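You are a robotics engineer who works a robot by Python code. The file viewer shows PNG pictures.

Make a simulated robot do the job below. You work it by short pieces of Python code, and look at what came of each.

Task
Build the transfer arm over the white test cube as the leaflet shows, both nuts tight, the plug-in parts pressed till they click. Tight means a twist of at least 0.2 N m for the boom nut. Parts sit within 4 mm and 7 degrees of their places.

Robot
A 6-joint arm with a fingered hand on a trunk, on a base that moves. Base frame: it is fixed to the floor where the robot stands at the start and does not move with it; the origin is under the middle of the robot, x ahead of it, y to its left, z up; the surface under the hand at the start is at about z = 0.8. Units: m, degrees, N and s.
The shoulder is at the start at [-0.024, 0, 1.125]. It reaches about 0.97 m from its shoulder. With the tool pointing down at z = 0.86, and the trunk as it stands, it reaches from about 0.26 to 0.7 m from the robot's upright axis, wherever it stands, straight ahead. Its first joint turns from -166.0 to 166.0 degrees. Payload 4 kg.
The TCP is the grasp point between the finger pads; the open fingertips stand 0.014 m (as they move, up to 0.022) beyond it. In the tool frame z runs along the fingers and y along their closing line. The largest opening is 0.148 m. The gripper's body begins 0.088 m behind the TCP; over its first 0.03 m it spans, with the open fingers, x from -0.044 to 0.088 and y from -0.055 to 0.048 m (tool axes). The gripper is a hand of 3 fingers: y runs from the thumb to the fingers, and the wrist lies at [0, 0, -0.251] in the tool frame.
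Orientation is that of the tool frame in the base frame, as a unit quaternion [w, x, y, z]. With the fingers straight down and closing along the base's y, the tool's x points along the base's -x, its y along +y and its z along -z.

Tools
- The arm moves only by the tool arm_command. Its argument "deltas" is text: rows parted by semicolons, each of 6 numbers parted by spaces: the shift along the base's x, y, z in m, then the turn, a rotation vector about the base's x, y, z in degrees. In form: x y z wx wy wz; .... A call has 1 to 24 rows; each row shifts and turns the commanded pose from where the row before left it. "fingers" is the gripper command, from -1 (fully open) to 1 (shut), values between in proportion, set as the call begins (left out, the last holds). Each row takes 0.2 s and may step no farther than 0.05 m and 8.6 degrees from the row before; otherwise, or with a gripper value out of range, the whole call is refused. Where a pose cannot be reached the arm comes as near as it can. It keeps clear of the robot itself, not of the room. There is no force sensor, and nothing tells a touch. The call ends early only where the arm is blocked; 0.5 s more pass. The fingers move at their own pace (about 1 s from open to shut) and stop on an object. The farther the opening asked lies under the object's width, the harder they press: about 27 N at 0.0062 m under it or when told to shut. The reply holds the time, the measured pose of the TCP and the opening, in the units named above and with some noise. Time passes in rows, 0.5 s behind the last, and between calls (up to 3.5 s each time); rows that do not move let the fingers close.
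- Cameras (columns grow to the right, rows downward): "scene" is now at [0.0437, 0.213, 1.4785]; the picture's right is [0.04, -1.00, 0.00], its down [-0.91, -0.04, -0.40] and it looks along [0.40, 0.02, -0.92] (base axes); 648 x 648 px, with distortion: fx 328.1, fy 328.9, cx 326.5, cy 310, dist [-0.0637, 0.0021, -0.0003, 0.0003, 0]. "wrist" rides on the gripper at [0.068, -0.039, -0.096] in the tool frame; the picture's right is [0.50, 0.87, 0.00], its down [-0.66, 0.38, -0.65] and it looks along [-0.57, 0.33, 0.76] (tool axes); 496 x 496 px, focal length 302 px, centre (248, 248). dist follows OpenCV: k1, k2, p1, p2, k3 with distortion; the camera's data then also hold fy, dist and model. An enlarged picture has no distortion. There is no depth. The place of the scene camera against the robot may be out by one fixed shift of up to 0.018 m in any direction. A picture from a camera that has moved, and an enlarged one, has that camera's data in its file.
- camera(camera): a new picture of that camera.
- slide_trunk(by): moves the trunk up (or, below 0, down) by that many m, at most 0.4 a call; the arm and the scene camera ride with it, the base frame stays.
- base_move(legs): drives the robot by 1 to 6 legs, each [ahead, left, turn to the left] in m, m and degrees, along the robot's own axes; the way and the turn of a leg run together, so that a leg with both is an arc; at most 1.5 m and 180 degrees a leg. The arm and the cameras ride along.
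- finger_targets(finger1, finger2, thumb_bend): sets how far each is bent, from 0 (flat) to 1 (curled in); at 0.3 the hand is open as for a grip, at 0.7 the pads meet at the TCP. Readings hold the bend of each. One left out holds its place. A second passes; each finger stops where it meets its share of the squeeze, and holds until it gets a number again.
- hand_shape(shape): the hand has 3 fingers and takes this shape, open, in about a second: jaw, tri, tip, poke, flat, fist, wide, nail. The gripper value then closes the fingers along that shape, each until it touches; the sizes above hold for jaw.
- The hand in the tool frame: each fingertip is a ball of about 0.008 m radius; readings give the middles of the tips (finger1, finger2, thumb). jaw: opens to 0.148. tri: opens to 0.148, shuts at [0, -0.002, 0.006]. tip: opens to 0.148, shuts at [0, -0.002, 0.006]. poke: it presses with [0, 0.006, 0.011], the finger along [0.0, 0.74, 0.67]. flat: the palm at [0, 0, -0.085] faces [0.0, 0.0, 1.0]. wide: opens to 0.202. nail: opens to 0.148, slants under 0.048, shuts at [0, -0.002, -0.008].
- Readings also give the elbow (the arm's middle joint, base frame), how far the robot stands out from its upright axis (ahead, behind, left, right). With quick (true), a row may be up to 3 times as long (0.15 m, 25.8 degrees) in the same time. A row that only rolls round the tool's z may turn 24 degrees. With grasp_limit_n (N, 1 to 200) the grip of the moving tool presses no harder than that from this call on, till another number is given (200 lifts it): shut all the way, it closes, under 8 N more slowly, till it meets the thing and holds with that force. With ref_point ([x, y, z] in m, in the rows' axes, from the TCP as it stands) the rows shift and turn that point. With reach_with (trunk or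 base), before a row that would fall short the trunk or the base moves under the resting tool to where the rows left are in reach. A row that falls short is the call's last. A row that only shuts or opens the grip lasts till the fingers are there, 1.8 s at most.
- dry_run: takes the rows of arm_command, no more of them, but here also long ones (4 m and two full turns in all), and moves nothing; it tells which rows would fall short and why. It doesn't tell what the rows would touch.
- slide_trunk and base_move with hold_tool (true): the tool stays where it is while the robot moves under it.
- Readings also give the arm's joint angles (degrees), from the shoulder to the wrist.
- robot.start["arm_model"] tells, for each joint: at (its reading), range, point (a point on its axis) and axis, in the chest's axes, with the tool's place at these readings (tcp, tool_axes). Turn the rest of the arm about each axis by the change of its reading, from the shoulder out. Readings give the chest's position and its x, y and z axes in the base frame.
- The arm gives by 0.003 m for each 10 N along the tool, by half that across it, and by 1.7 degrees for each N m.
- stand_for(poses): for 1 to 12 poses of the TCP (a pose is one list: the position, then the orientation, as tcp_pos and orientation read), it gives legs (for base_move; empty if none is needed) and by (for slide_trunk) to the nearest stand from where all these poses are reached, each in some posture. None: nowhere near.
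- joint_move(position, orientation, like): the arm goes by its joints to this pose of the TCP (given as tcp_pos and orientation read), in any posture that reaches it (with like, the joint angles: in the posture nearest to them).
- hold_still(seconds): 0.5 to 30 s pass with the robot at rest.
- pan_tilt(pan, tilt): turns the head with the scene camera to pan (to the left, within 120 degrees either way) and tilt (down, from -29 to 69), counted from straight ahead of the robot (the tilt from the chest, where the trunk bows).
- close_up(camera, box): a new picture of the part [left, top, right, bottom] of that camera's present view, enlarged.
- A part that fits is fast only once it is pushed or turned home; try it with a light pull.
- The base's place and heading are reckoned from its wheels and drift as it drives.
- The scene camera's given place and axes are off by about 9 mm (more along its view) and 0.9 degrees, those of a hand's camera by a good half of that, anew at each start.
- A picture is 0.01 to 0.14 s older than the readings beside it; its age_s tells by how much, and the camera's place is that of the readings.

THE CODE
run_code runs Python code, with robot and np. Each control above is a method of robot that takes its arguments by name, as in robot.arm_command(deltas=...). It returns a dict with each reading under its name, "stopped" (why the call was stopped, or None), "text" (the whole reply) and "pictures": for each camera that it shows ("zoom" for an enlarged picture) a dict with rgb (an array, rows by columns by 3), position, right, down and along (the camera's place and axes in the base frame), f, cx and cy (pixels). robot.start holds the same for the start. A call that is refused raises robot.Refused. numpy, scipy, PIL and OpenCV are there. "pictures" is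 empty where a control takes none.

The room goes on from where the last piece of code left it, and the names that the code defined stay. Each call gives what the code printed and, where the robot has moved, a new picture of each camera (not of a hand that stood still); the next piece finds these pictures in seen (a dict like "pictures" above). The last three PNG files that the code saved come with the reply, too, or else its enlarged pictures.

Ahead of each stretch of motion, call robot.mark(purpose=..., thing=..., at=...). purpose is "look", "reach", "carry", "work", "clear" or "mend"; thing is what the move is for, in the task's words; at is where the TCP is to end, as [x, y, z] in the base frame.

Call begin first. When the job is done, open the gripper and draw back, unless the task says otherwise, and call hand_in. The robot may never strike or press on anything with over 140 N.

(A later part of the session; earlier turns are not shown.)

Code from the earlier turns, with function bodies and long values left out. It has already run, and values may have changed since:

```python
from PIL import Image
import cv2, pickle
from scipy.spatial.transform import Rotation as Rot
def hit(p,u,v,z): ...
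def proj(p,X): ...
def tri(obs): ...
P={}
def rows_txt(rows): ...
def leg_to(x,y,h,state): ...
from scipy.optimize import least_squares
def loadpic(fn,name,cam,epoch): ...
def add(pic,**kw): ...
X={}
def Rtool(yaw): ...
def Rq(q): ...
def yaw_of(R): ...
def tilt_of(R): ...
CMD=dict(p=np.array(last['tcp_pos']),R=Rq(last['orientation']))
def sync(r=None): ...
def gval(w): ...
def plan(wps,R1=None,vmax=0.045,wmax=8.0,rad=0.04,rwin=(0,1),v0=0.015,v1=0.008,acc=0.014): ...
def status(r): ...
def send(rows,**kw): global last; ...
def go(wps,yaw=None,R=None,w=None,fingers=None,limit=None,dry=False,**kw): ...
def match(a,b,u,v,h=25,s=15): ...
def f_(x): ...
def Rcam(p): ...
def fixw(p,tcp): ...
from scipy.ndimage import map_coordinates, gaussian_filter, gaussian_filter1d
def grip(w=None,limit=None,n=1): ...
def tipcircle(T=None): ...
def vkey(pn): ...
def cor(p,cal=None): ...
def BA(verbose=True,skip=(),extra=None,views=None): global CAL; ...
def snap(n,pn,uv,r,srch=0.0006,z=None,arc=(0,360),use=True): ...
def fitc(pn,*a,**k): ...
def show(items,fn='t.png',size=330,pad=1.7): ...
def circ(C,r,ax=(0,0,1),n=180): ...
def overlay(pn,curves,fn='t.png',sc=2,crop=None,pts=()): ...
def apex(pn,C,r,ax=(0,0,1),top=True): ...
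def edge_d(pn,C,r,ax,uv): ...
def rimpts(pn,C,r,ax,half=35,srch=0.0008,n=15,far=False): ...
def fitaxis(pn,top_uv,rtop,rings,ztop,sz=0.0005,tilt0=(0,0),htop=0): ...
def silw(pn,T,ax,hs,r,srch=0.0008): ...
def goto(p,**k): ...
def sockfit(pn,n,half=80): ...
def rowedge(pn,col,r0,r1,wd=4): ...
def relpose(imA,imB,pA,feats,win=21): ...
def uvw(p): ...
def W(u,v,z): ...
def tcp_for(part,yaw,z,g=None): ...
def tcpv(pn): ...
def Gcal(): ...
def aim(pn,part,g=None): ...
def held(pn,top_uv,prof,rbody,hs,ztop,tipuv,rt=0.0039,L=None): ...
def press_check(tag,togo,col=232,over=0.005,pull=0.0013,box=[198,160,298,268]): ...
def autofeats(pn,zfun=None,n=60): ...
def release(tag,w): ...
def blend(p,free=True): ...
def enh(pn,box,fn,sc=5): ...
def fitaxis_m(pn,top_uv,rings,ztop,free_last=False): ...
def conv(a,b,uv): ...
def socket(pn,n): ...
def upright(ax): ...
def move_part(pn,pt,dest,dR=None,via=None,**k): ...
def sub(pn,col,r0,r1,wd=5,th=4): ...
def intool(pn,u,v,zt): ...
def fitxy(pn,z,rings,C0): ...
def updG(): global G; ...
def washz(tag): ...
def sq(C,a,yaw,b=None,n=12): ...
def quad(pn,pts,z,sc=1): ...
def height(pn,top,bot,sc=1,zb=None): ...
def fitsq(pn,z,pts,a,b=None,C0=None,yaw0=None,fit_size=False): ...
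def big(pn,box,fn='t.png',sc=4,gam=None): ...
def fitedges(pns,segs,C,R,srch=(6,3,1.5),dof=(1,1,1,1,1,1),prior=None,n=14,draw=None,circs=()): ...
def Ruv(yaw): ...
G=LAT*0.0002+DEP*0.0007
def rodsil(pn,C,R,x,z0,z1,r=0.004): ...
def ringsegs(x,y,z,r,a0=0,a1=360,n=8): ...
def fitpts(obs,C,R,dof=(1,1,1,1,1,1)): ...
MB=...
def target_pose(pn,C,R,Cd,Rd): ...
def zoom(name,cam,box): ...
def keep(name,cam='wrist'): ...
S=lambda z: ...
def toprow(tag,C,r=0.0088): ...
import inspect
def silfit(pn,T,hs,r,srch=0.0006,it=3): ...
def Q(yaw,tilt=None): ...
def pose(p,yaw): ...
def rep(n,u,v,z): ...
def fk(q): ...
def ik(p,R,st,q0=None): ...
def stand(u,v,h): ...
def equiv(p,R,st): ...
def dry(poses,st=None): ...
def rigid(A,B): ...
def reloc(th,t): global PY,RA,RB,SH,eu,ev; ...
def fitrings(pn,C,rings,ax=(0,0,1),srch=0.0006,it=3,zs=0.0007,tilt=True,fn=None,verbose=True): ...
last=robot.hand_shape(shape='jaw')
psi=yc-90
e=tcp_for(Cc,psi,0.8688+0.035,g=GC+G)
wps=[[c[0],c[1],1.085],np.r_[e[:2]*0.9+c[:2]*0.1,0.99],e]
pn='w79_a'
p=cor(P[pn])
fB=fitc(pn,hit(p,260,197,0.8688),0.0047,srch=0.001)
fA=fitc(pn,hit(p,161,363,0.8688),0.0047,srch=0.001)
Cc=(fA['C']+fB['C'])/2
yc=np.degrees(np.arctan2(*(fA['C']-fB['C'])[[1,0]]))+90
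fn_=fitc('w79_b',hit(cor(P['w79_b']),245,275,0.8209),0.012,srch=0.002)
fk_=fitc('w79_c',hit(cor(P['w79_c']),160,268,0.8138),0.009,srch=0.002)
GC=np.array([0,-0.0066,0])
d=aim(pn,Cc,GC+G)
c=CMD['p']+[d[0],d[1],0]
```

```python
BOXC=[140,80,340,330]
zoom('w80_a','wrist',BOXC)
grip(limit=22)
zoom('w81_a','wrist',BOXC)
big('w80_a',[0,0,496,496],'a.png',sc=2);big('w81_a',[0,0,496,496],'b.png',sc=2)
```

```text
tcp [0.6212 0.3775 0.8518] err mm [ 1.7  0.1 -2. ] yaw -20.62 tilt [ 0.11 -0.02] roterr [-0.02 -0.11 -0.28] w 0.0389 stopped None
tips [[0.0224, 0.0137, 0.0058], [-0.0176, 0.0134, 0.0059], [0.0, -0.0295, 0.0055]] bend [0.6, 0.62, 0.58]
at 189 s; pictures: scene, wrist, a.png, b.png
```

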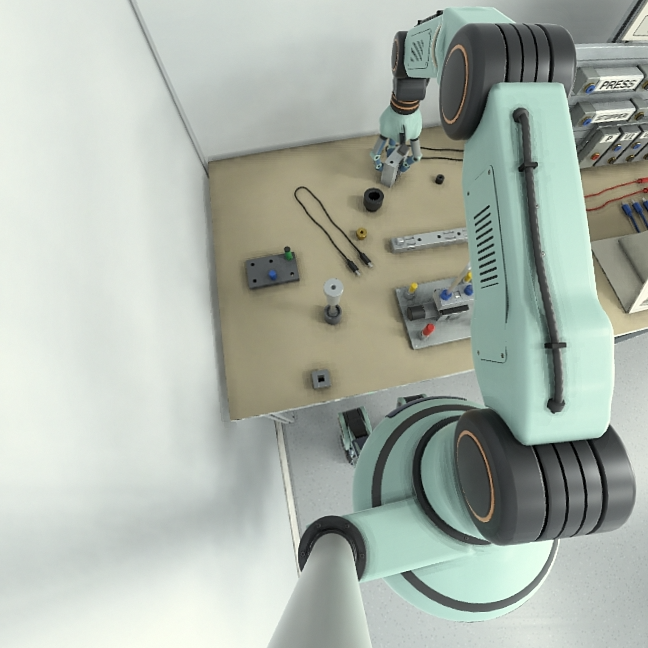

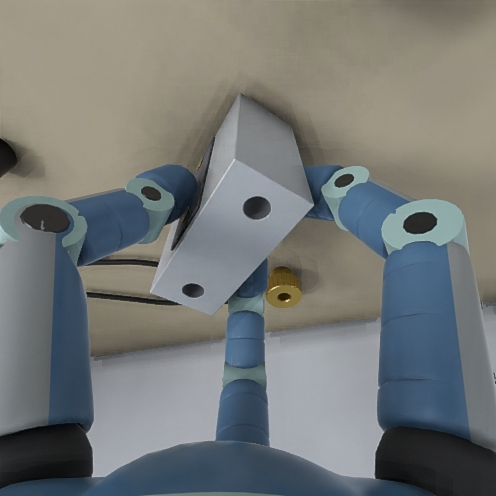

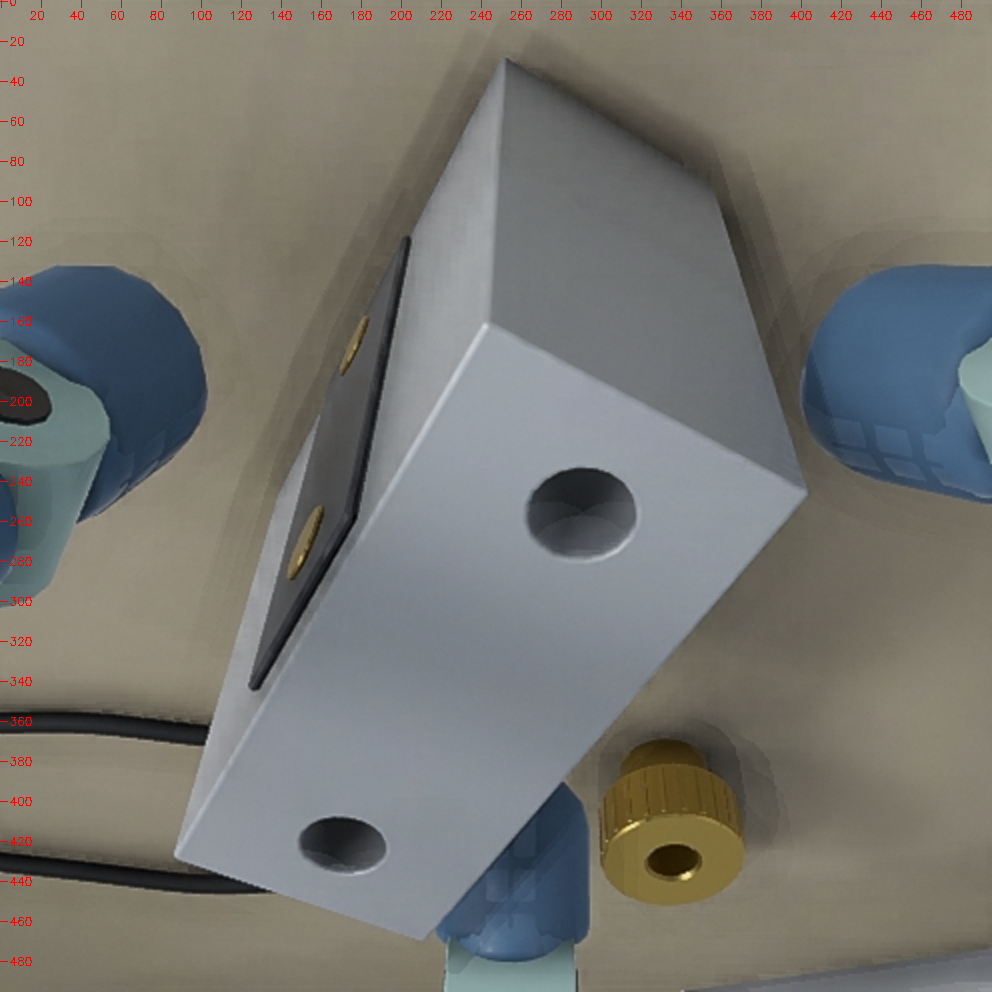

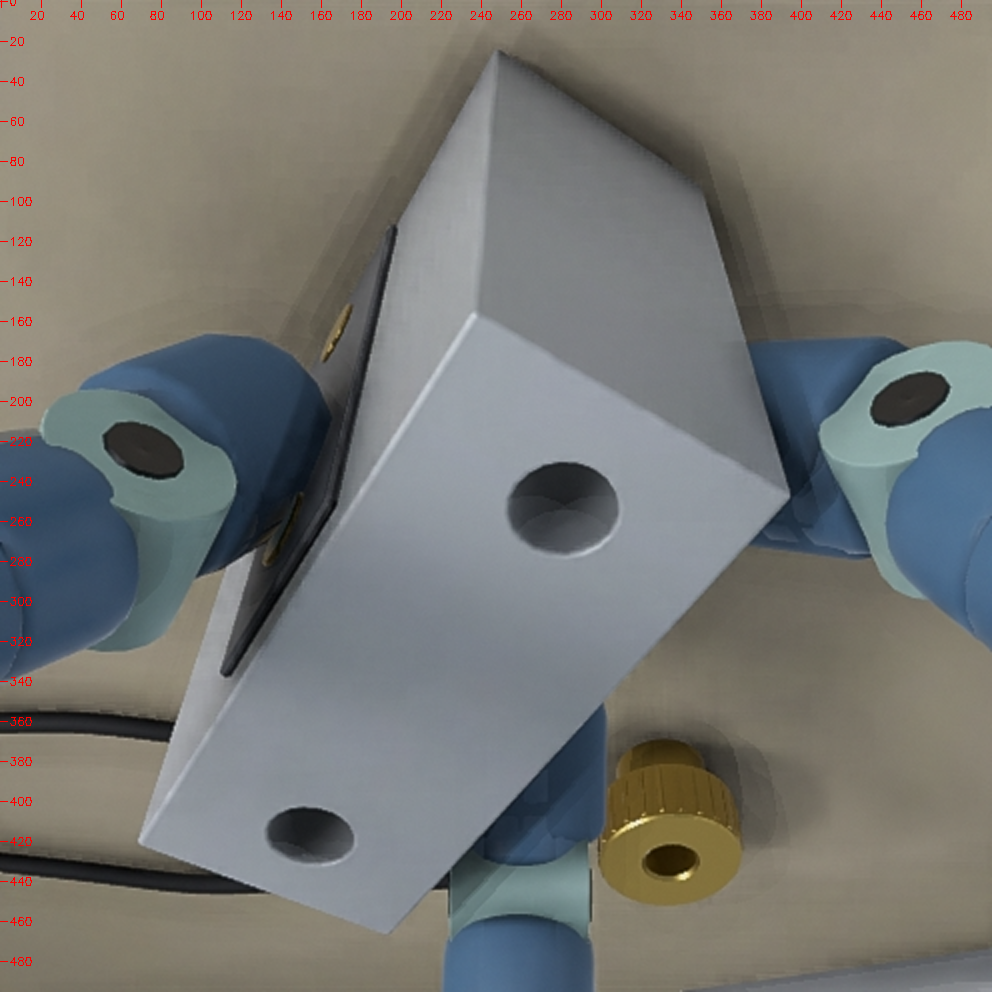

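```python
hx,hy,hz=0.035,0.015,0.070
def fitmodel(pn,C,R,segs,circs=(),srch=2.5,it=3,dof=(1,1,1,1,1,1),fn=None,n=14,bias=None,verbose=True,gam=1):
    """segs: (P0,P1) in the part frame; circs: (centre, r, (a0,a1)); edge search in pixels"""
    p=cor(P[pn]);im=gaussian_filter(255*(p['rgb']/255.)**gam,(0.7,0.7,0)).astype(np.float32);mask=np.array(dof,bool)
    M=[];T=[];gid=[]
    for i,(a,b) in enumerate(segs):
        a,b=np.array(a,float),np.array(b,float)
        for t in np.linspace(0.06,0.94,n):M.append(a+(b-a)*t);T.append((b-a)/np.linalg.norm(b-a));gid.append(i)
    for i,(c,r,arc) in enumerate(circs):
        for t in np.radians(np.linspace(*arc,2*n,endpoint=False)):M.append(np.array(c)+r*np.array([np.cos(t),np.sin(t),0]));T.append([-np.sin(t),np.cos(t),0]);gid.append(len(segs)+i)
    M,T,gid=np.array(M),np.array(T),np.array(gid);b_=np.zeros(len(M)) if bias is None else np.array(bias)[gid]
    for k in range(it):
        uv=proj(p,C+R.apply(M));tg=proj(p,C+R.apply(M+T*1e-4))-uv;tg/=np.linalg.norm(tg,axis=1)[:,None];nr=tg[:,::-1]*[1,-1]
        ss=np.linspace(-1,1,41)*(srch if k==0 else min(srch,1.8));Qs=uv[:,None]+nr[:,None]*(ss[None,:,None]+b_[:,None,None])
        I=np.stack([map_coordinates(im[...,c],[Qs[...,1],Qs[...,0]],order=1,mode='nearest') for c in range(3)],-1)
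        Gm=np.linalg.norm(gaussian_filter1d(np.gradient(I,axis=1),2,axis=1),axis=2)/(ss[1]-ss[0]);j=Gm.argmax(1);g=Gm.max(1)
        E=uv+nr*ss[j][:,None];wt=np.minimum(g/4,1)*((j>0)&(j<40))*((uv>2)&(uv<p['rgb'].shape[0]-3)).all(1)
        def pose(y): z=np.zeros(6);z[mask]=y;return C+z[:3],Rot.from_rotvec(z[3:])*R
        def f_(y): c,r=pose(y);return wt*((proj(p,c+r.apply(M))-E)*nr).sum(1)
        s=least_squares(f_,np.zeros(mask.sum()),x_scale=np.array([1e-3]*3+[1e-2]*3)[mask],loss='cauchy',f_scale=0.5);C,R=pose(s.x)
    res=np.array([-np.median(s.fun[(gid==i)&(wt>0)]/wt[(gid==i)&(wt>0)]) if ((gid==i)&(wt>0)).any() else 0 for i in range(gid.max()+1)])
    if verbose:print(pn,'C',np.round(C,5),'uv',np.round(uvw(C)[:2]*1e3,2),'yaw %.2f'%np.degrees(np.arctan2(*R.apply([0,1,0])[[1,0]])),'tilt',np.round(np.degrees(R.apply([0,0,1])[:2]),2),'res',np.round(res,1).tolist())
    if fn:overlay(pn,[C+R.apply(M)],fn)
    fitmodel.res=res;return C,R
def cylpts(pn,px):
    M=[(-hx,-hy,0),(-hx,hy,0),(hx,hy,0),(hx,-hy,0),(-hx,-hy,-hz),(-0.024,0,0),(0.024,0,0)]
    return [(pn,m,q) for m,q in zip(M,px)]
CS=[((-hx,hy,0),(0.0,hy,0)),((0.0,hy,0),(hx,hy,0)),((hx,hy,0),(hx,-hy,0)),((hx,-hy,0),(hx,-hy,-0.012)),((-hx,hy,0),(-hx,hy,-hz)),((-hx,-hy,-hz),(-hx,hy,-hz)),((-hx,-hy,-hz),(-0.012,-hy,-hz)),((-hx,-hy,0),(-hx,hy,0)),((-hx,-hy,0),(-hx,-hy,-hz))]
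CC=[((-0.024,0,0),0.0045,(0,360)),((0.024,0,0),0.0045,(0,360))]
C0,R0=fitpts(cylpts('w80_a',[(243.5,160.5),(403.5,246),(212.5,470),(86.5,427.5),(253,29),(291,257),(171,422)]),Cc,Ruv(yc),(1,1,1,0,0,1))
C0,R0=fitmodel('w80_a',C0,R0,CS,CC,dof=(1,1,1,0,0,1),fn='a.png');CB=fitmodel.res.copy()
fitmodel('w80_a',C0,R0,CS,CC)
C1,R1=fitpts(cylpts('w81_a',[(237.5,156),(395,247.5),(194,466.5),(69,421),(249,25),(282,254),(155,417.5)]),C0,R0)
C1,R1=fitmodel('w81_a',C1,R1,CS,CC,bias=CB,fn='b.png')
```

```text
C [0.619  0.3719 0.8686] uv [ -6.7125 384.1981] yaw 69.54 tilt [0. 0.] res px [-0.4  0.4  1.   1.2 -0.4 -0.6  0.1 -0.3 -1.2 -1.3 -0.2  0.5  1.  -0.8]
w80_a C [0.6187 0.3718 0.869 ] uv [ -6.67 383.85] yaw 69.74 tilt [0. 0.] res [-0.2, -0.1, 0.4, -0.3, 0.3, -0.5, 0.9, 1.0, 0.0, 0.1, 0.0]
w80_a C [0.6186 0.3718 0.869 ] uv [ -6.69 383.84] yaw 69.67 tilt [-0.31 -0.04] res [-0.2, -0.2, -0.0, -0.4, 0.1, 0.3, 0.0, 0.3, -1.4, 0.1, 0.1]
C [0.6183 0.3696 0.8686] uv [ -4.8073 382.655 ] yaw 67.17 tilt [-0.2652 -0.0668] res px [-0.1 -0.9  0.3  0.8  0.4  0.4 -0.4 -0.4 -0.6  0.2 -0.3  0.7  0.7 -0.7]
w81_a C [0.6179 0.3694 0.8691] uv [ -4.81 382.26] yaw 67.35 tilt [0.04 0.01] res [-0.3, -0.0, -0.2, 0.0, -0.0, -0.0, -0.1, -0.3, -1.1, -0.1, 0.1]
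at 189 s; pictures: a.png, b.png
```

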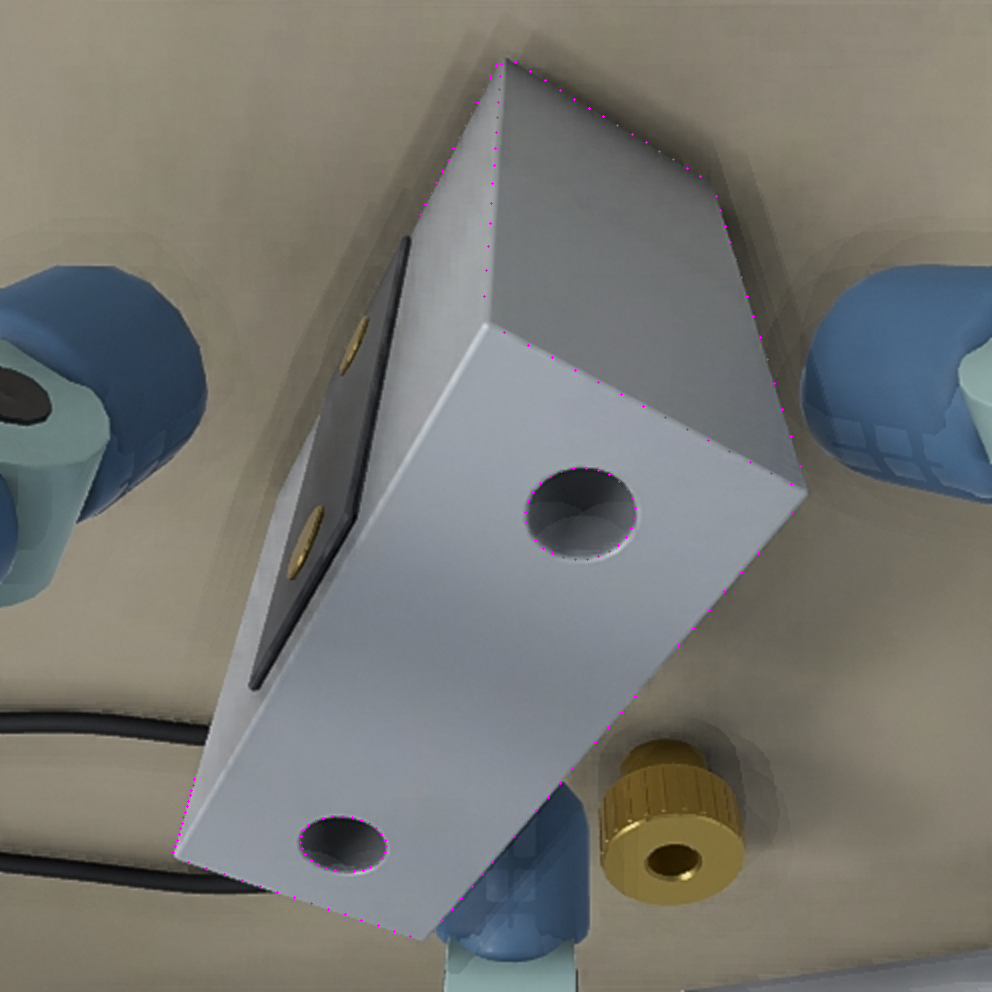

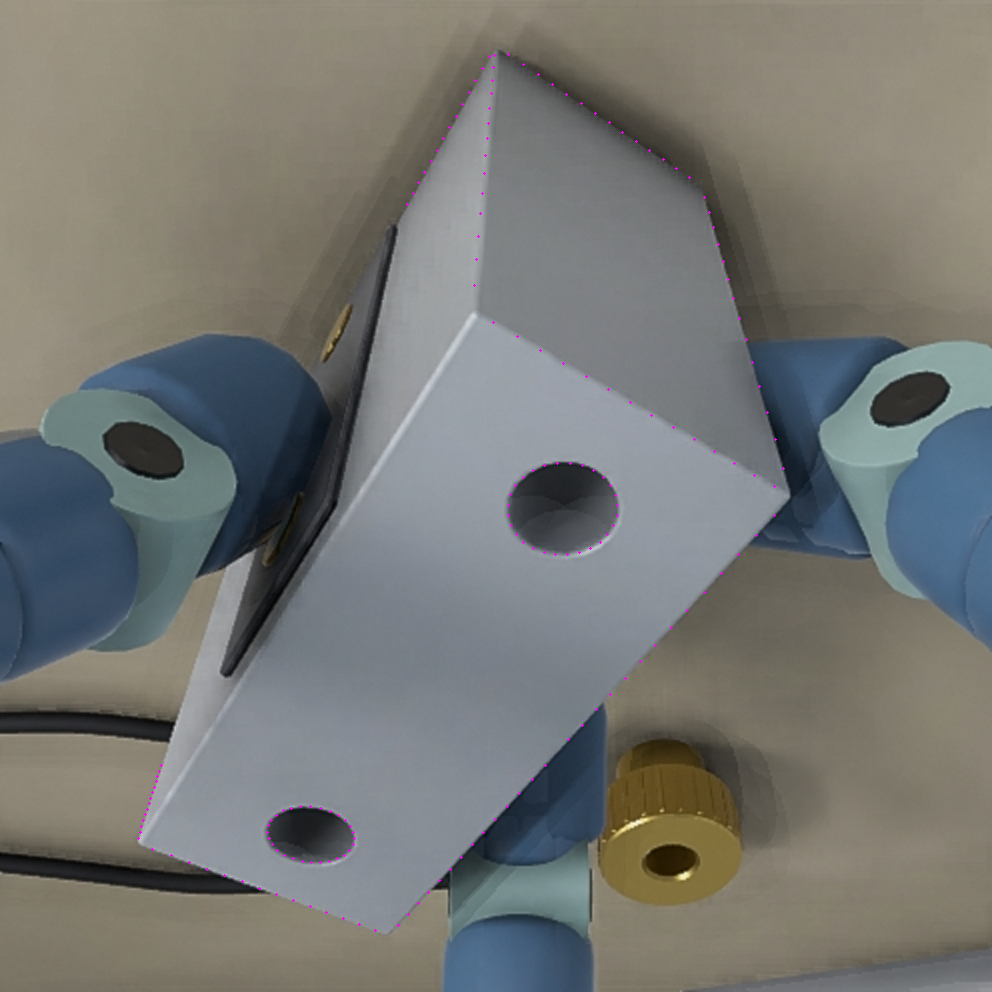

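```python
SB=np.array([0.2683,0.2129]);YB=24.2
pt,Rt_=target_pose('w81_a',C1,R1,np.r_[SB,1.0254+0.011+0.070],Ruv(YB));print(pt,yaw_of(Rt_),tilt_of(Rt_))
robot.mark(purpose='carry',thing='cylinder body',at=[pt[0],pt[1],0.958])
c=CMD['p'].copy();dirn=(c-pt)[:2]/np.linalg.norm((c-pt)[:2])
wps=[[c[0],c[1],0.94],np.r_[pt[:2]+0.14*dirn,pt[2]+0.02],pt+[0,0,0.02],pt]
kw=dict(R=Rt_,rad=[0.05,0.07,0.02],rwin=(0.1,0.85),v0=0.008,acc=0.009,vmax=0.04,v1=0.006)
go(wps,dry=True,**kw);go(wps,**kw)
zoom('w82_a','wrist',BOXC);big('w82_a',[0,0,496,496],'a.png',sc=2)
zoom('w82_b','wrist',[170,20,330,180]);big('w82_b',[0,0,496,496],'b.png',sc=2)
```

```text
[0.2747 0.2172 1.0911] 96.25252613366948 [ 0.0355 -0.0142]
17 every row is in reach
tcp [0.2755 0.2165 1.0886] err mm [ 0.8 -0.7 -2.5] yaw 96.24 tilt [0. 0.] roterr [ 0.01  0.04 -0.01] w 0.0334 stopped None
at 193 s; pictures: scene, wrist, a.png, b.png
```

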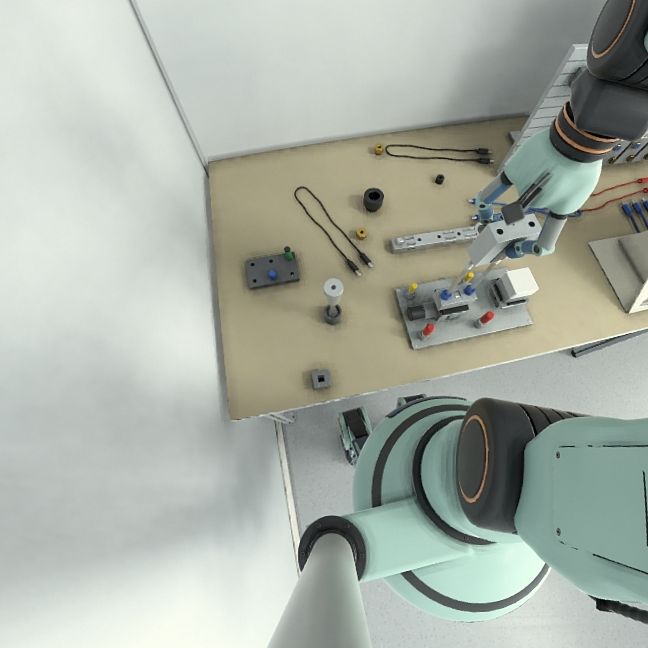

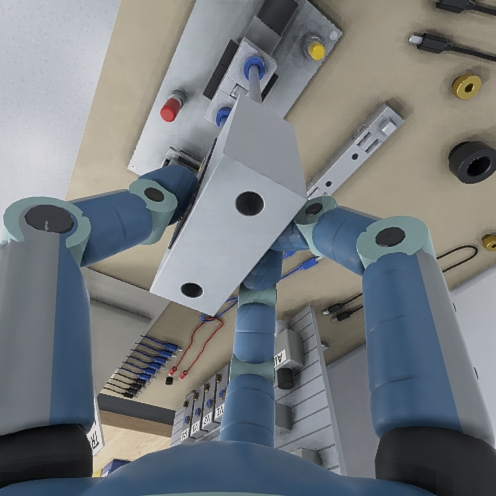

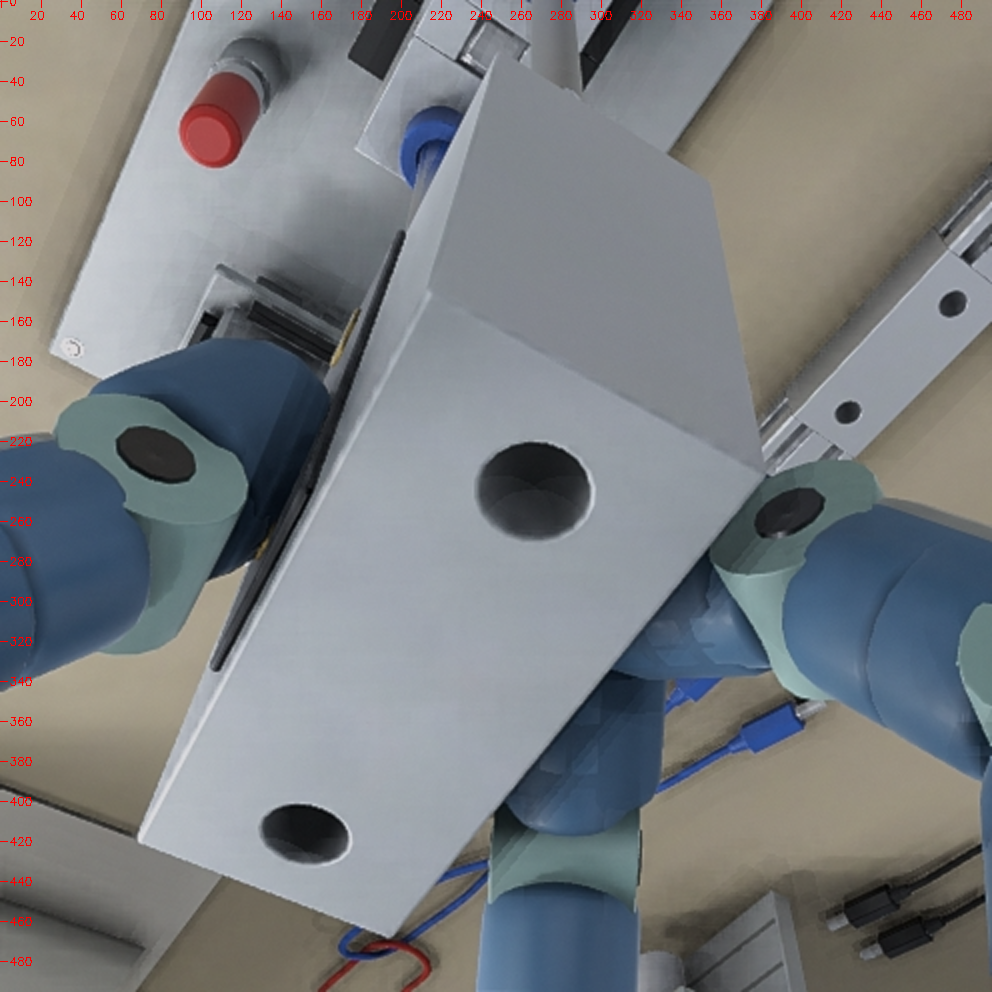

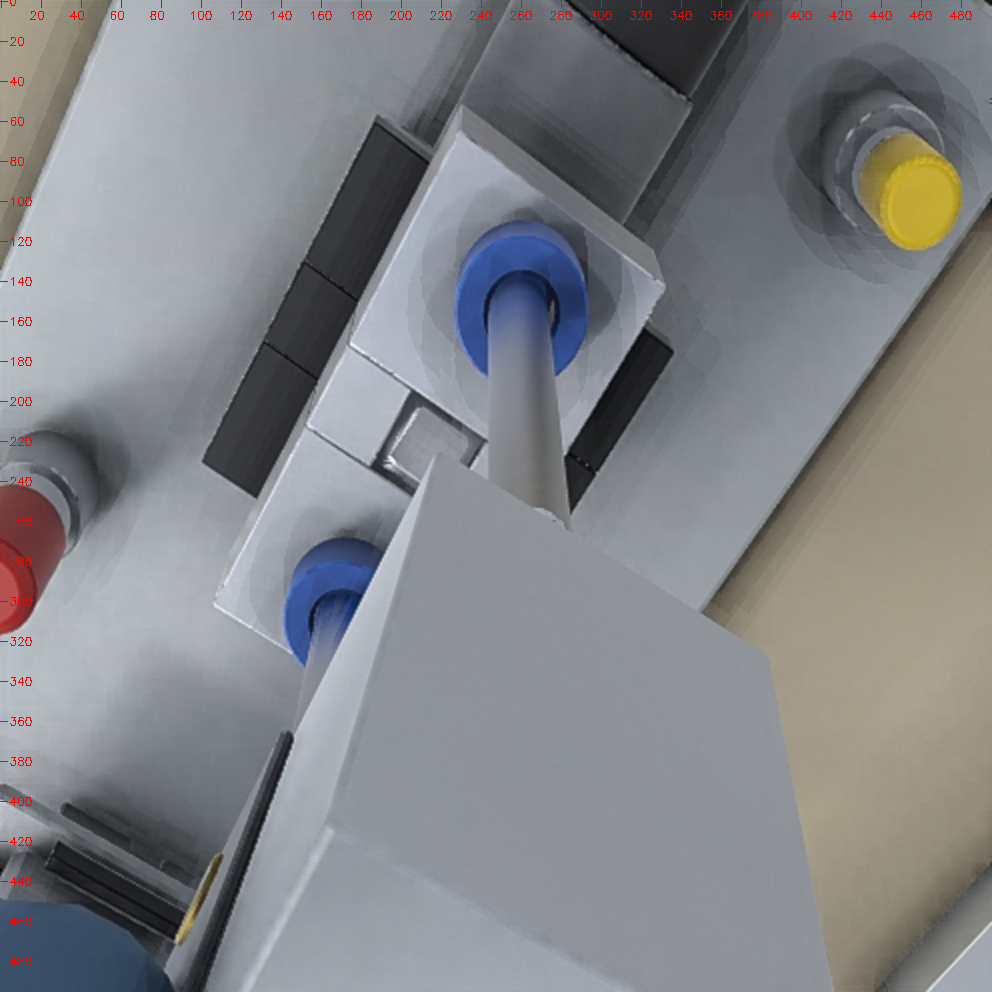

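```python
import types,dis
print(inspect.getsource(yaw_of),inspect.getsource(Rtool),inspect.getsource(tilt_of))
used={}
def names(co):
    out={i.argval for i in dis.get_instructions(co) if i.opname=='LOAD_GLOBAL'}
    for k in co.co_consts:
        if isinstance(k,types.CodeType): out|=names(k)
    return out
for n,fn_ in list(globals().items()):
    if isinstance(fn_,types.FunctionType) and fn_.__globals__ is globals():
        for g_ in names(fn_.__code__):
            if g_ in globals() and not callable(globals()[g_]) and not isinstance(globals()[g_],types.ModuleType): used.setdefault(g_,[]).append(n)
print({k:v[:3] for k,v in used.items()})
print(last['fingertips'],last['bend'])
```

```text
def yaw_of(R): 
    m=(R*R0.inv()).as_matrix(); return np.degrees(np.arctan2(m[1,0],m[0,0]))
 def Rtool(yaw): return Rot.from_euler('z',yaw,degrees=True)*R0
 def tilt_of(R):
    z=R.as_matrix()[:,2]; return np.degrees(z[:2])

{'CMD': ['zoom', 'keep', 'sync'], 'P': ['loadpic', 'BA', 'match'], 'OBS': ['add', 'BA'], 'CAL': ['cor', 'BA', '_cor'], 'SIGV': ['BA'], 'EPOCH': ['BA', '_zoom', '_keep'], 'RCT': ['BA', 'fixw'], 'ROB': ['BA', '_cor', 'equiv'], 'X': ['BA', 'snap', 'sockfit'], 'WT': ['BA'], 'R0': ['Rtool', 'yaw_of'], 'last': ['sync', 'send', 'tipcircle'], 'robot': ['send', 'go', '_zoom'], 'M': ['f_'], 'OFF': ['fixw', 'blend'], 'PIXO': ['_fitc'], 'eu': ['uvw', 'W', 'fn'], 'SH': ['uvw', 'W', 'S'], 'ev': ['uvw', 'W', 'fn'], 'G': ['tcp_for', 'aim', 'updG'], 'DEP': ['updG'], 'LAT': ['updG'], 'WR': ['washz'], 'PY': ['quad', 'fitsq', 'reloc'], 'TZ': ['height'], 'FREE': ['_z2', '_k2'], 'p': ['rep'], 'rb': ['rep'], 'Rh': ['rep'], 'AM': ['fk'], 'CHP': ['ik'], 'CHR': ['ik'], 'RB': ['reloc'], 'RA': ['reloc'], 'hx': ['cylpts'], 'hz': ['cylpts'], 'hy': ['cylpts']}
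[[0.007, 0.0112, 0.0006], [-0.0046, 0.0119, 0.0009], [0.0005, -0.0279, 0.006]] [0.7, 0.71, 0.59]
at 193 s; pictures: none, as the robot has not moved
```

```python
R0=Rot.from_matrix([[-1,0,0],[0,1,0],[0,0,-1]]);_RT0=R0
def yaw_of(R,_r=_RT0):
    m=(R*_r.inv()).as_matrix(); return np.degrees(np.arctan2(m[1,0],m[0,0]))
def Rtool(yaw,_r=_RT0): return Rot.from_euler('z',yaw,degrees=True)*_r
status(last)
Cy,Ry=fitpts(cylpts('w82_a',[(214.5,146),(383,236),(195,468),(69,418.5),(247.5,26),(267,245.5),(152.5,416.5)]),np.r_[SB,1.1064],Ruv(YB))
Cy,Ry=fitmodel('w82_a',Cy,Ry,CS,CC,fn='a.png')
Cy2,Ry2=fitmodel('w82_a',Cy,Ry,CS,CC,bias=CB)
for c_,r_ in((Cy,Ry),(Cy2,Ry2)):print('bottom holes',[np.round(c_+r_.apply([s_*0.024,0,-hz]),5) for s_ in(1,-1)])
bx,by=0.036,0.017
BS=[((-bx,-by,0),(-0.008,-by,0)),((0.008,-by,0),(bx,-by,0)),((bx,-by,0),(bx,-0.003,0)),((-bx,-by,0),(-bx,by,0)),((-bx,by,0),(-0.008,by,0))]
obs=[('w82_b',MB['c1'],(107,302)),('w82_b',MB['c2'],(231,67.5)),('w82_b',MB['s1'],(154,212.5)),('w82_b',MB['s2'],(175,172)),('w82_b',(-0.0358,0.01675,0),(332,142.5))]
cb_,rb_=fitpts(obs,np.r_[SB,0.8915],Ruv(YB),(1,1,1,0,0,1))
cb_,rb_=fitpts(obs,np.r_[SB,0.8915],Ruv(YB),(1,1,0,0,0,1))
print('rods',cb_+rb_.apply(MB['A']),cb_+rb_.apply(MB['B']))
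zoom('w82_c','wrist',[205,45,290,130]);big('w82_c',[0,0,496,496],'b.png',sc=2)
zoom('s15_a','scene',[430,190,560,320]);big('s15_a',[0,0,648,648],'c.png',sc=1)
```

```text
tcp [0.2755 0.2165 1.0886] err mm [ 0.8 -0.7 -2.5] yaw -63.50 tilt [0. 0.] roterr [ 0.01  0.04 -0.01] w 0.0334 stopped None
C [0.2664 0.2121 1.1059] uv [-0.4203 -2.799 ] yaw 27.19 tilt [-2.6469 -1.2514] res px [ 0.2 -1.5 -0.5  1.2  0.6 -0.5 -0.7  1.  -0.2  0.1 -0.2  0.7  0.8 -1. ]
w82_a C [0.2659 0.2123 1.1067] uv [-0.77 -3.2 ] yaw 27.32 tilt [-2.78 -1.68] res [-0.2, -0.3, 0.1, -0.1, 0.2, 0.2, -0.0, -0.3, -0.2, -0.0, -0.2]
w82_a C [0.2658 0.2125 1.1069] uv [-1.02 -3.24] yaw 27.26 tilt [-2.65 -1.54] res [-0.1, -0.3, -0.3, -0.1, 0.2, 0.1, -0.0, 0.7, -0.4, -0.4, -0.2]
bottom holes [array([0.2803, 0.193 , 1.0368]), array([0.2583, 0.2357, 1.0369])]
bottom holes [array([0.28  , 0.1931, 1.0369]), array([0.258 , 0.2357, 1.037 ])]
C [0.2686 0.2138 0.8888] uv [-1.0309 -0.1427] yaw 24.25 tilt [0. 0.] res px [ 0.7 -0.4 -0.8 -1.2 -0.2  0.5  0.3 -0.2  0.1  1.2]
C [0.2682 0.2141 0.8915] uv [-1.5293 -0.3571] yaw 24.22 tilt [0. 0.] res px [-0.2  0.7 -0.5 -2.1 -0.6  0.9 -0.  -0.1  1.3  1.2]
rods [0.2781 0.1922 1.0248] [0.2584 0.236  1.0248]
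at 193 s; pictures: a.png, b.png, c.png
```

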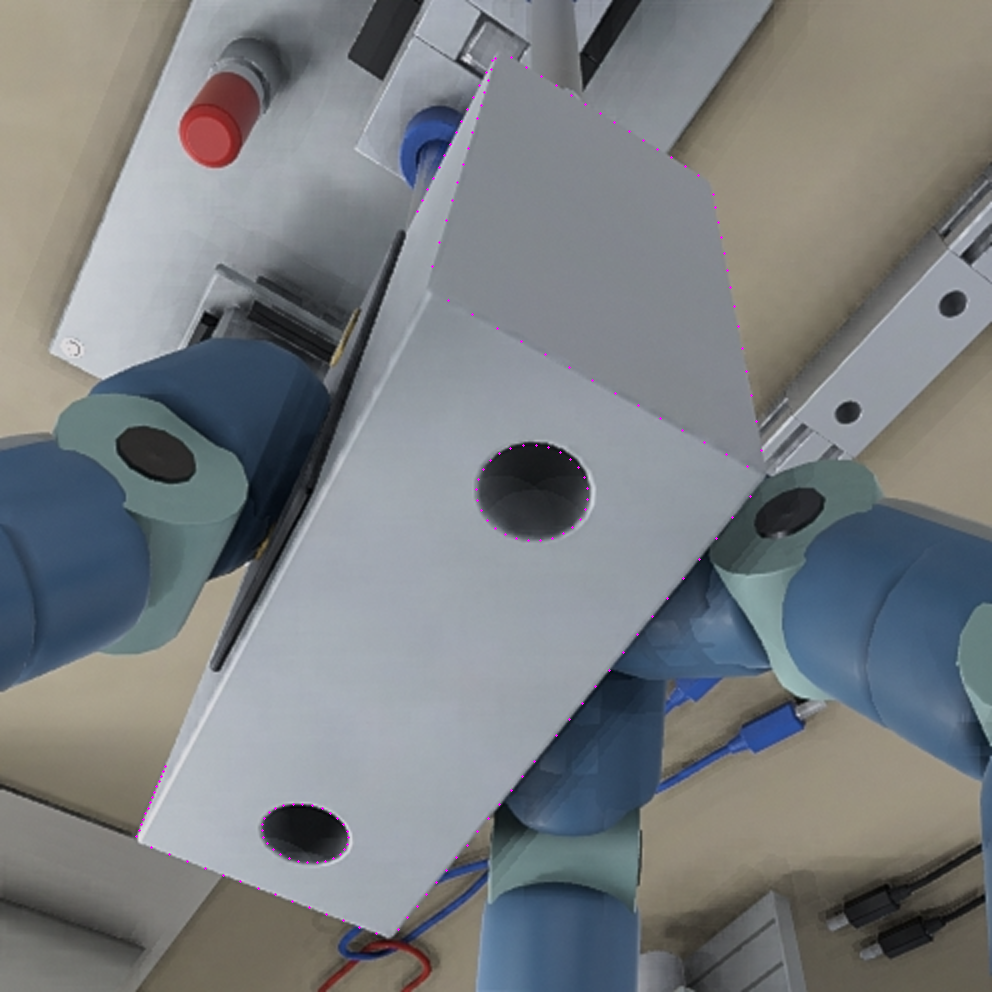

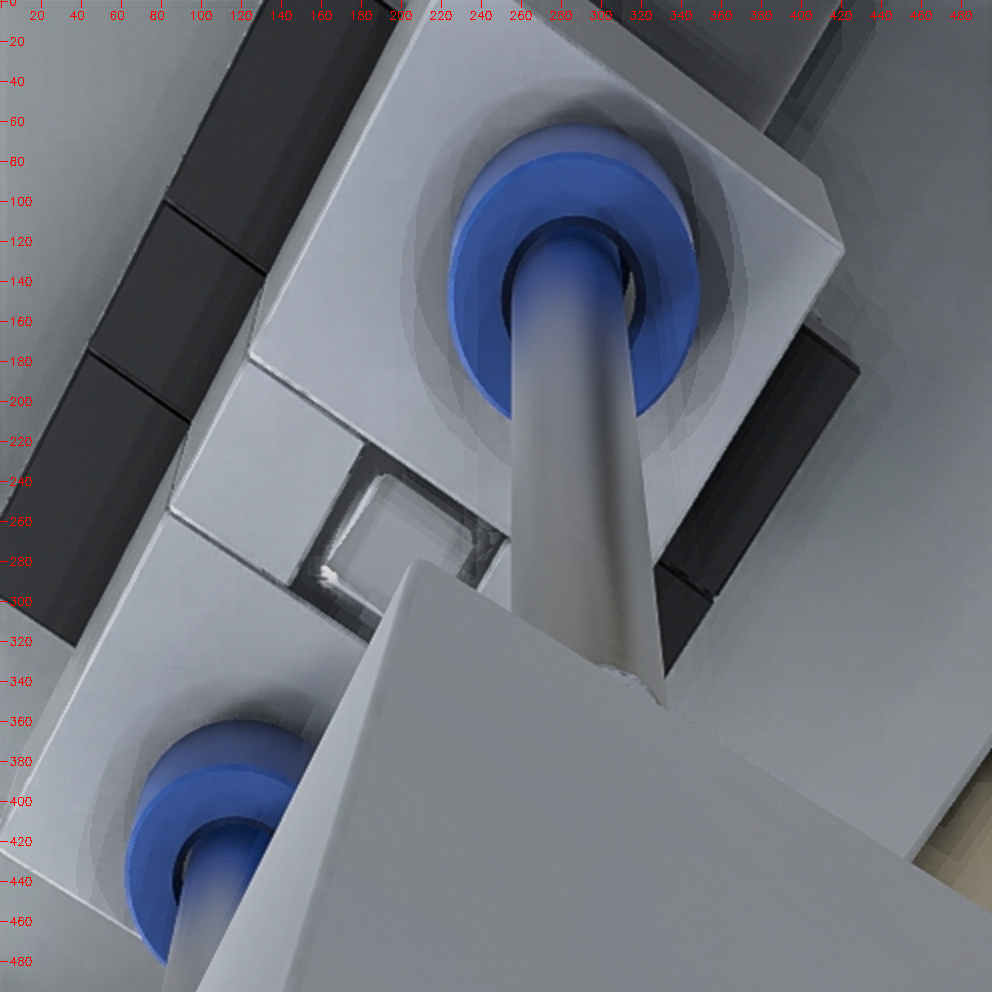

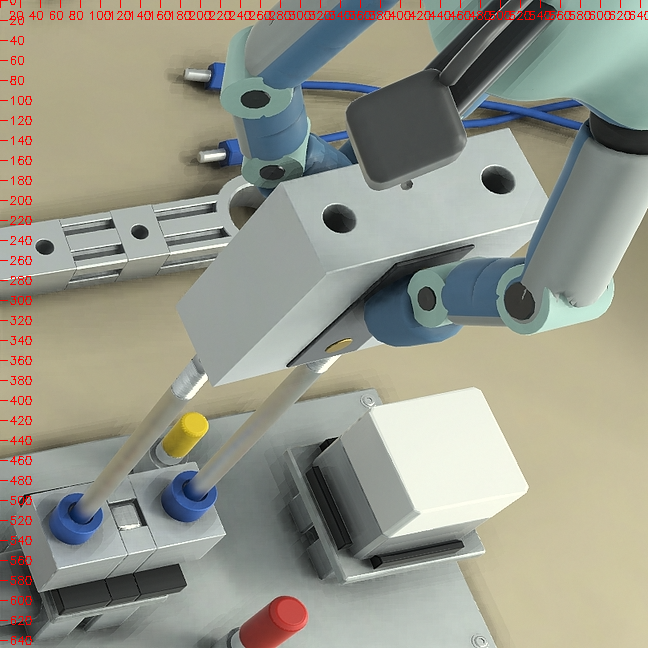

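```python
TB=np.r_[(cb_+rb_.apply(MB['B']))[:2],1.025];TA=np.r_[(cb_+rb_.apply(MB['A']))[:2],1.025]
for hs in([0.035,0.04,0.045,0.05],[0.07,0.08,0.09]):
    T_,s=silfit('w82_c',TB,hs,0.004);print(T_,np.round(s,2).tolist())
overlay('w82_c',[circ(T_-[0,0,0.02],0.004),circ(TB-[0,0,0.1215],0.009),circ(TA-[0,0,0.1215],0.009)],'a.png')
print(silw('w82_c',TA,(0,0,1),[0.08,0.09,0.10,0.11],0.004))
# second opinion from the head camera: body against rods
ps=cor(P['s15_a'])
m=[(-hx,hy,0),(-hx,-hy,0),(hx,hy,0),(-hx,hy,-hz),(-hx,-hy,-hz),(-0.024,0,0),(0.024,0,0)];px=[(283,182),(327,272),(510,128),(176,307),(215,386),(339,218),(498,179)]
off=np.array(px)-proj(ps,Cy2+Ry2.apply(m));print(np.round(off,1))
o=off.mean(0);print('offset',o)
t_=cv2.resize(P['s15_a']['rgb'],None,fx=3,fy=3,interpolation=cv2.INTER_CUBIC)
for c_ in [circ(TB-[0,0,0.02],0.004),circ(TA-[0,0,0.02],0.004),circ(TB-[0,0,0.1215],0.009),circ(TA-[0,0,0.1215],0.009)]:
    for q in (proj(ps,c_[::4])+o+0.5)*3-0.5: cv2.circle(t_,tuple(int(round(a)) for a in q),1,(255,0,255),-1)
Image.fromarray(t_[840:1700,100:1100]).save('b.png')
```

```text
[0.2583 0.2359 1.025 ] [[3.96, 4.6], [4.0, 3.96], [3.94, 3.94], [3.97, 3.98]]
[0.2583 0.2359 1.025 ] [[3.97, 3.97], [3.94, 3.98], [4.0, 3.98]]
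[[4.6  3.34]
 [4.04 3.54]
 [4.8  4.14]
 [3.2  4.14]]
[[ 6.7 -3.6]
 [ 5.  -5.8]
 [ 5.3 -2.4]
 [ 4.6 -2.6]
 [ 6.2 -5.4]
 [ 3.4 -4.2]
 [ 4.3 -4.5]]
offset [ 5.077 -4.08 ]
at 193 s; pictures: a.png, b.png
```

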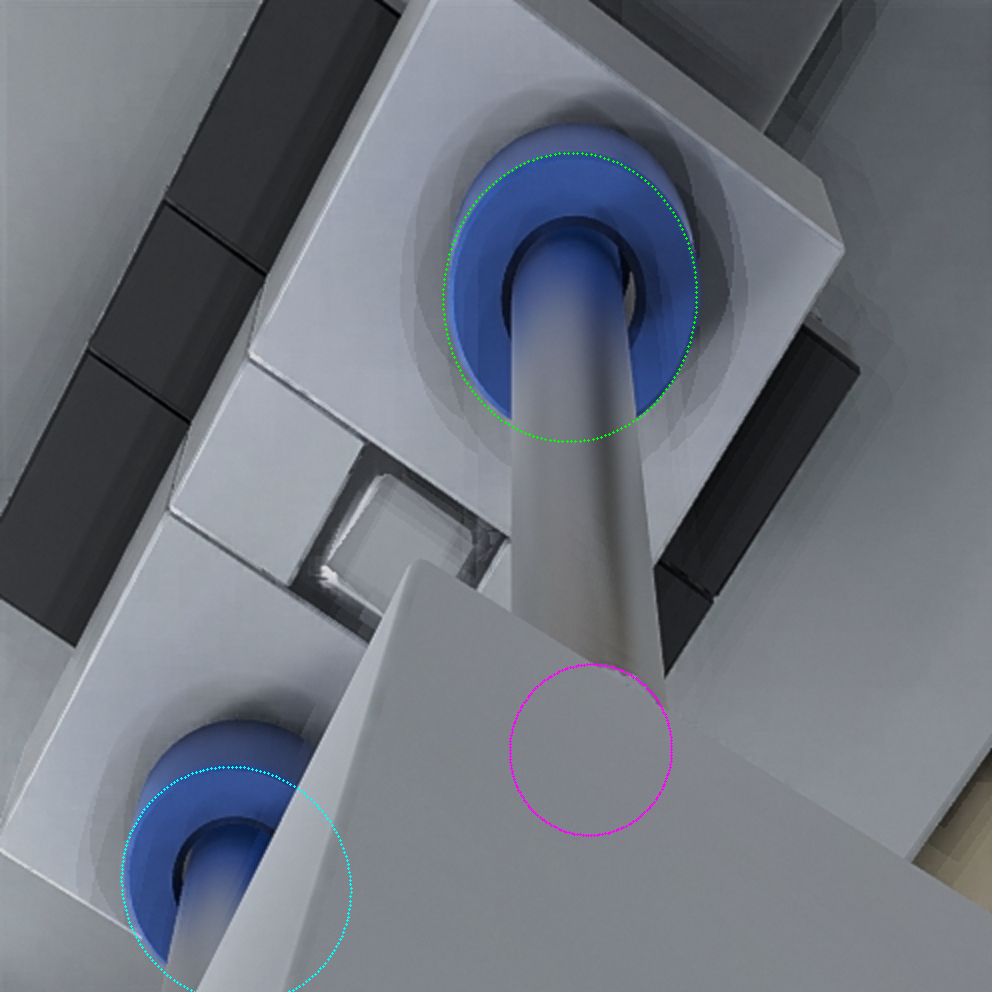

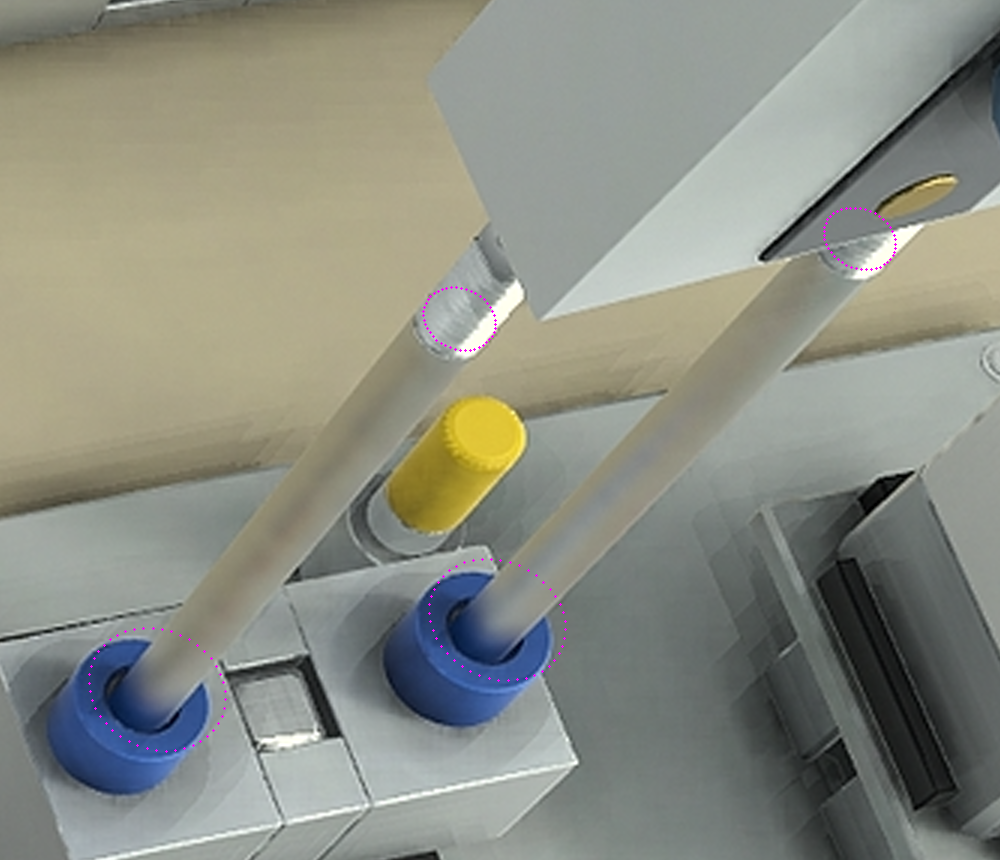

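```python
SB=np.array([0.2682,0.2140]);YB=24.22
pt,Rt_=target_pose('w82_a',Cy2,Ry2,np.r_[SB,1.025+0.005+0.070],Ruv(YB));print(pt-CMD['p'],yaw_of(Rt_),tilt_of(Rt_))
go([pt],R=Rt_,vmax=0.003,wmax=1.5)
def inhand(pn0,C,R,pn1):
    dR=P[pn1]['Rt']*P[pn0]['Rt'].inv();return tcpv(pn1)+dR.apply(C-tcpv(pn0)),dR*R
zoom('w83_a','wrist',BOXC);zoom('w83_b','wrist',[170,20,330,180]);zoom('w83_c','wrist',[205,45,290,130])
Cy3,Ry3=fitmodel('w83_a',*inhand('w82_a',Cy2,Ry2,'w83_a'),CS,CC,bias=CB,fn='a.png')
print('bottom holes',[np.round(Cy3+Ry3.apply([s_*0.024,0,-hz]),5) for s_ in(1,-1)],last['fingertips'])
big('w83_b',[0,0,496,496],'b.png',sc=2)
for hs in([0.04,0.045,0.05],[0.07,0.08,0.09]):
    T_,s=silfit('w83_c',TB,hs,0.004);print(T_,np.round(s,2).tolist())
```

```text
[ 0.0019  0.0006 -0.0074] -66.52595459971592 [-2.6969 -1.4156]
tcp [0.2762 0.2164 1.0808] err mm [-0.3 -1.4 -2.9] yaw -66.58 tilt [-2.53 -1.35] roterr [ 0.06 -0.17 -0.05] w 0.0328 stopped None
w83_a C [0.2678 0.2134 1.0995] uv [-1.07 -1.06] yaw 23.68 tilt [-0.43 -0.04] res [-0.1, -0.3, -0.2, -0.2, 0.2, 0.1, -0.2, 1.3, -0.2, -0.4, -0.1]
bottom holes [array([0.2779, 0.1915, 1.0295]), array([0.2587, 0.2354, 1.0294])] [[0.0075, 0.0111, 0.0006], [-0.0048, 0.0108, 0.0015], [0.0005, -0.0279, 0.006]]
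[0.2589 0.2366 1.025 ] [[4.12, 4.12], [4.6, 3.78], [4.57, 4.6]]
[0.2583 0.2359 1.025 ] [[3.94, 3.94], [4.0, 3.68], [3.97, 4.0]]
at 195 s; pictures: scene, wrist, a.png, b.png
```

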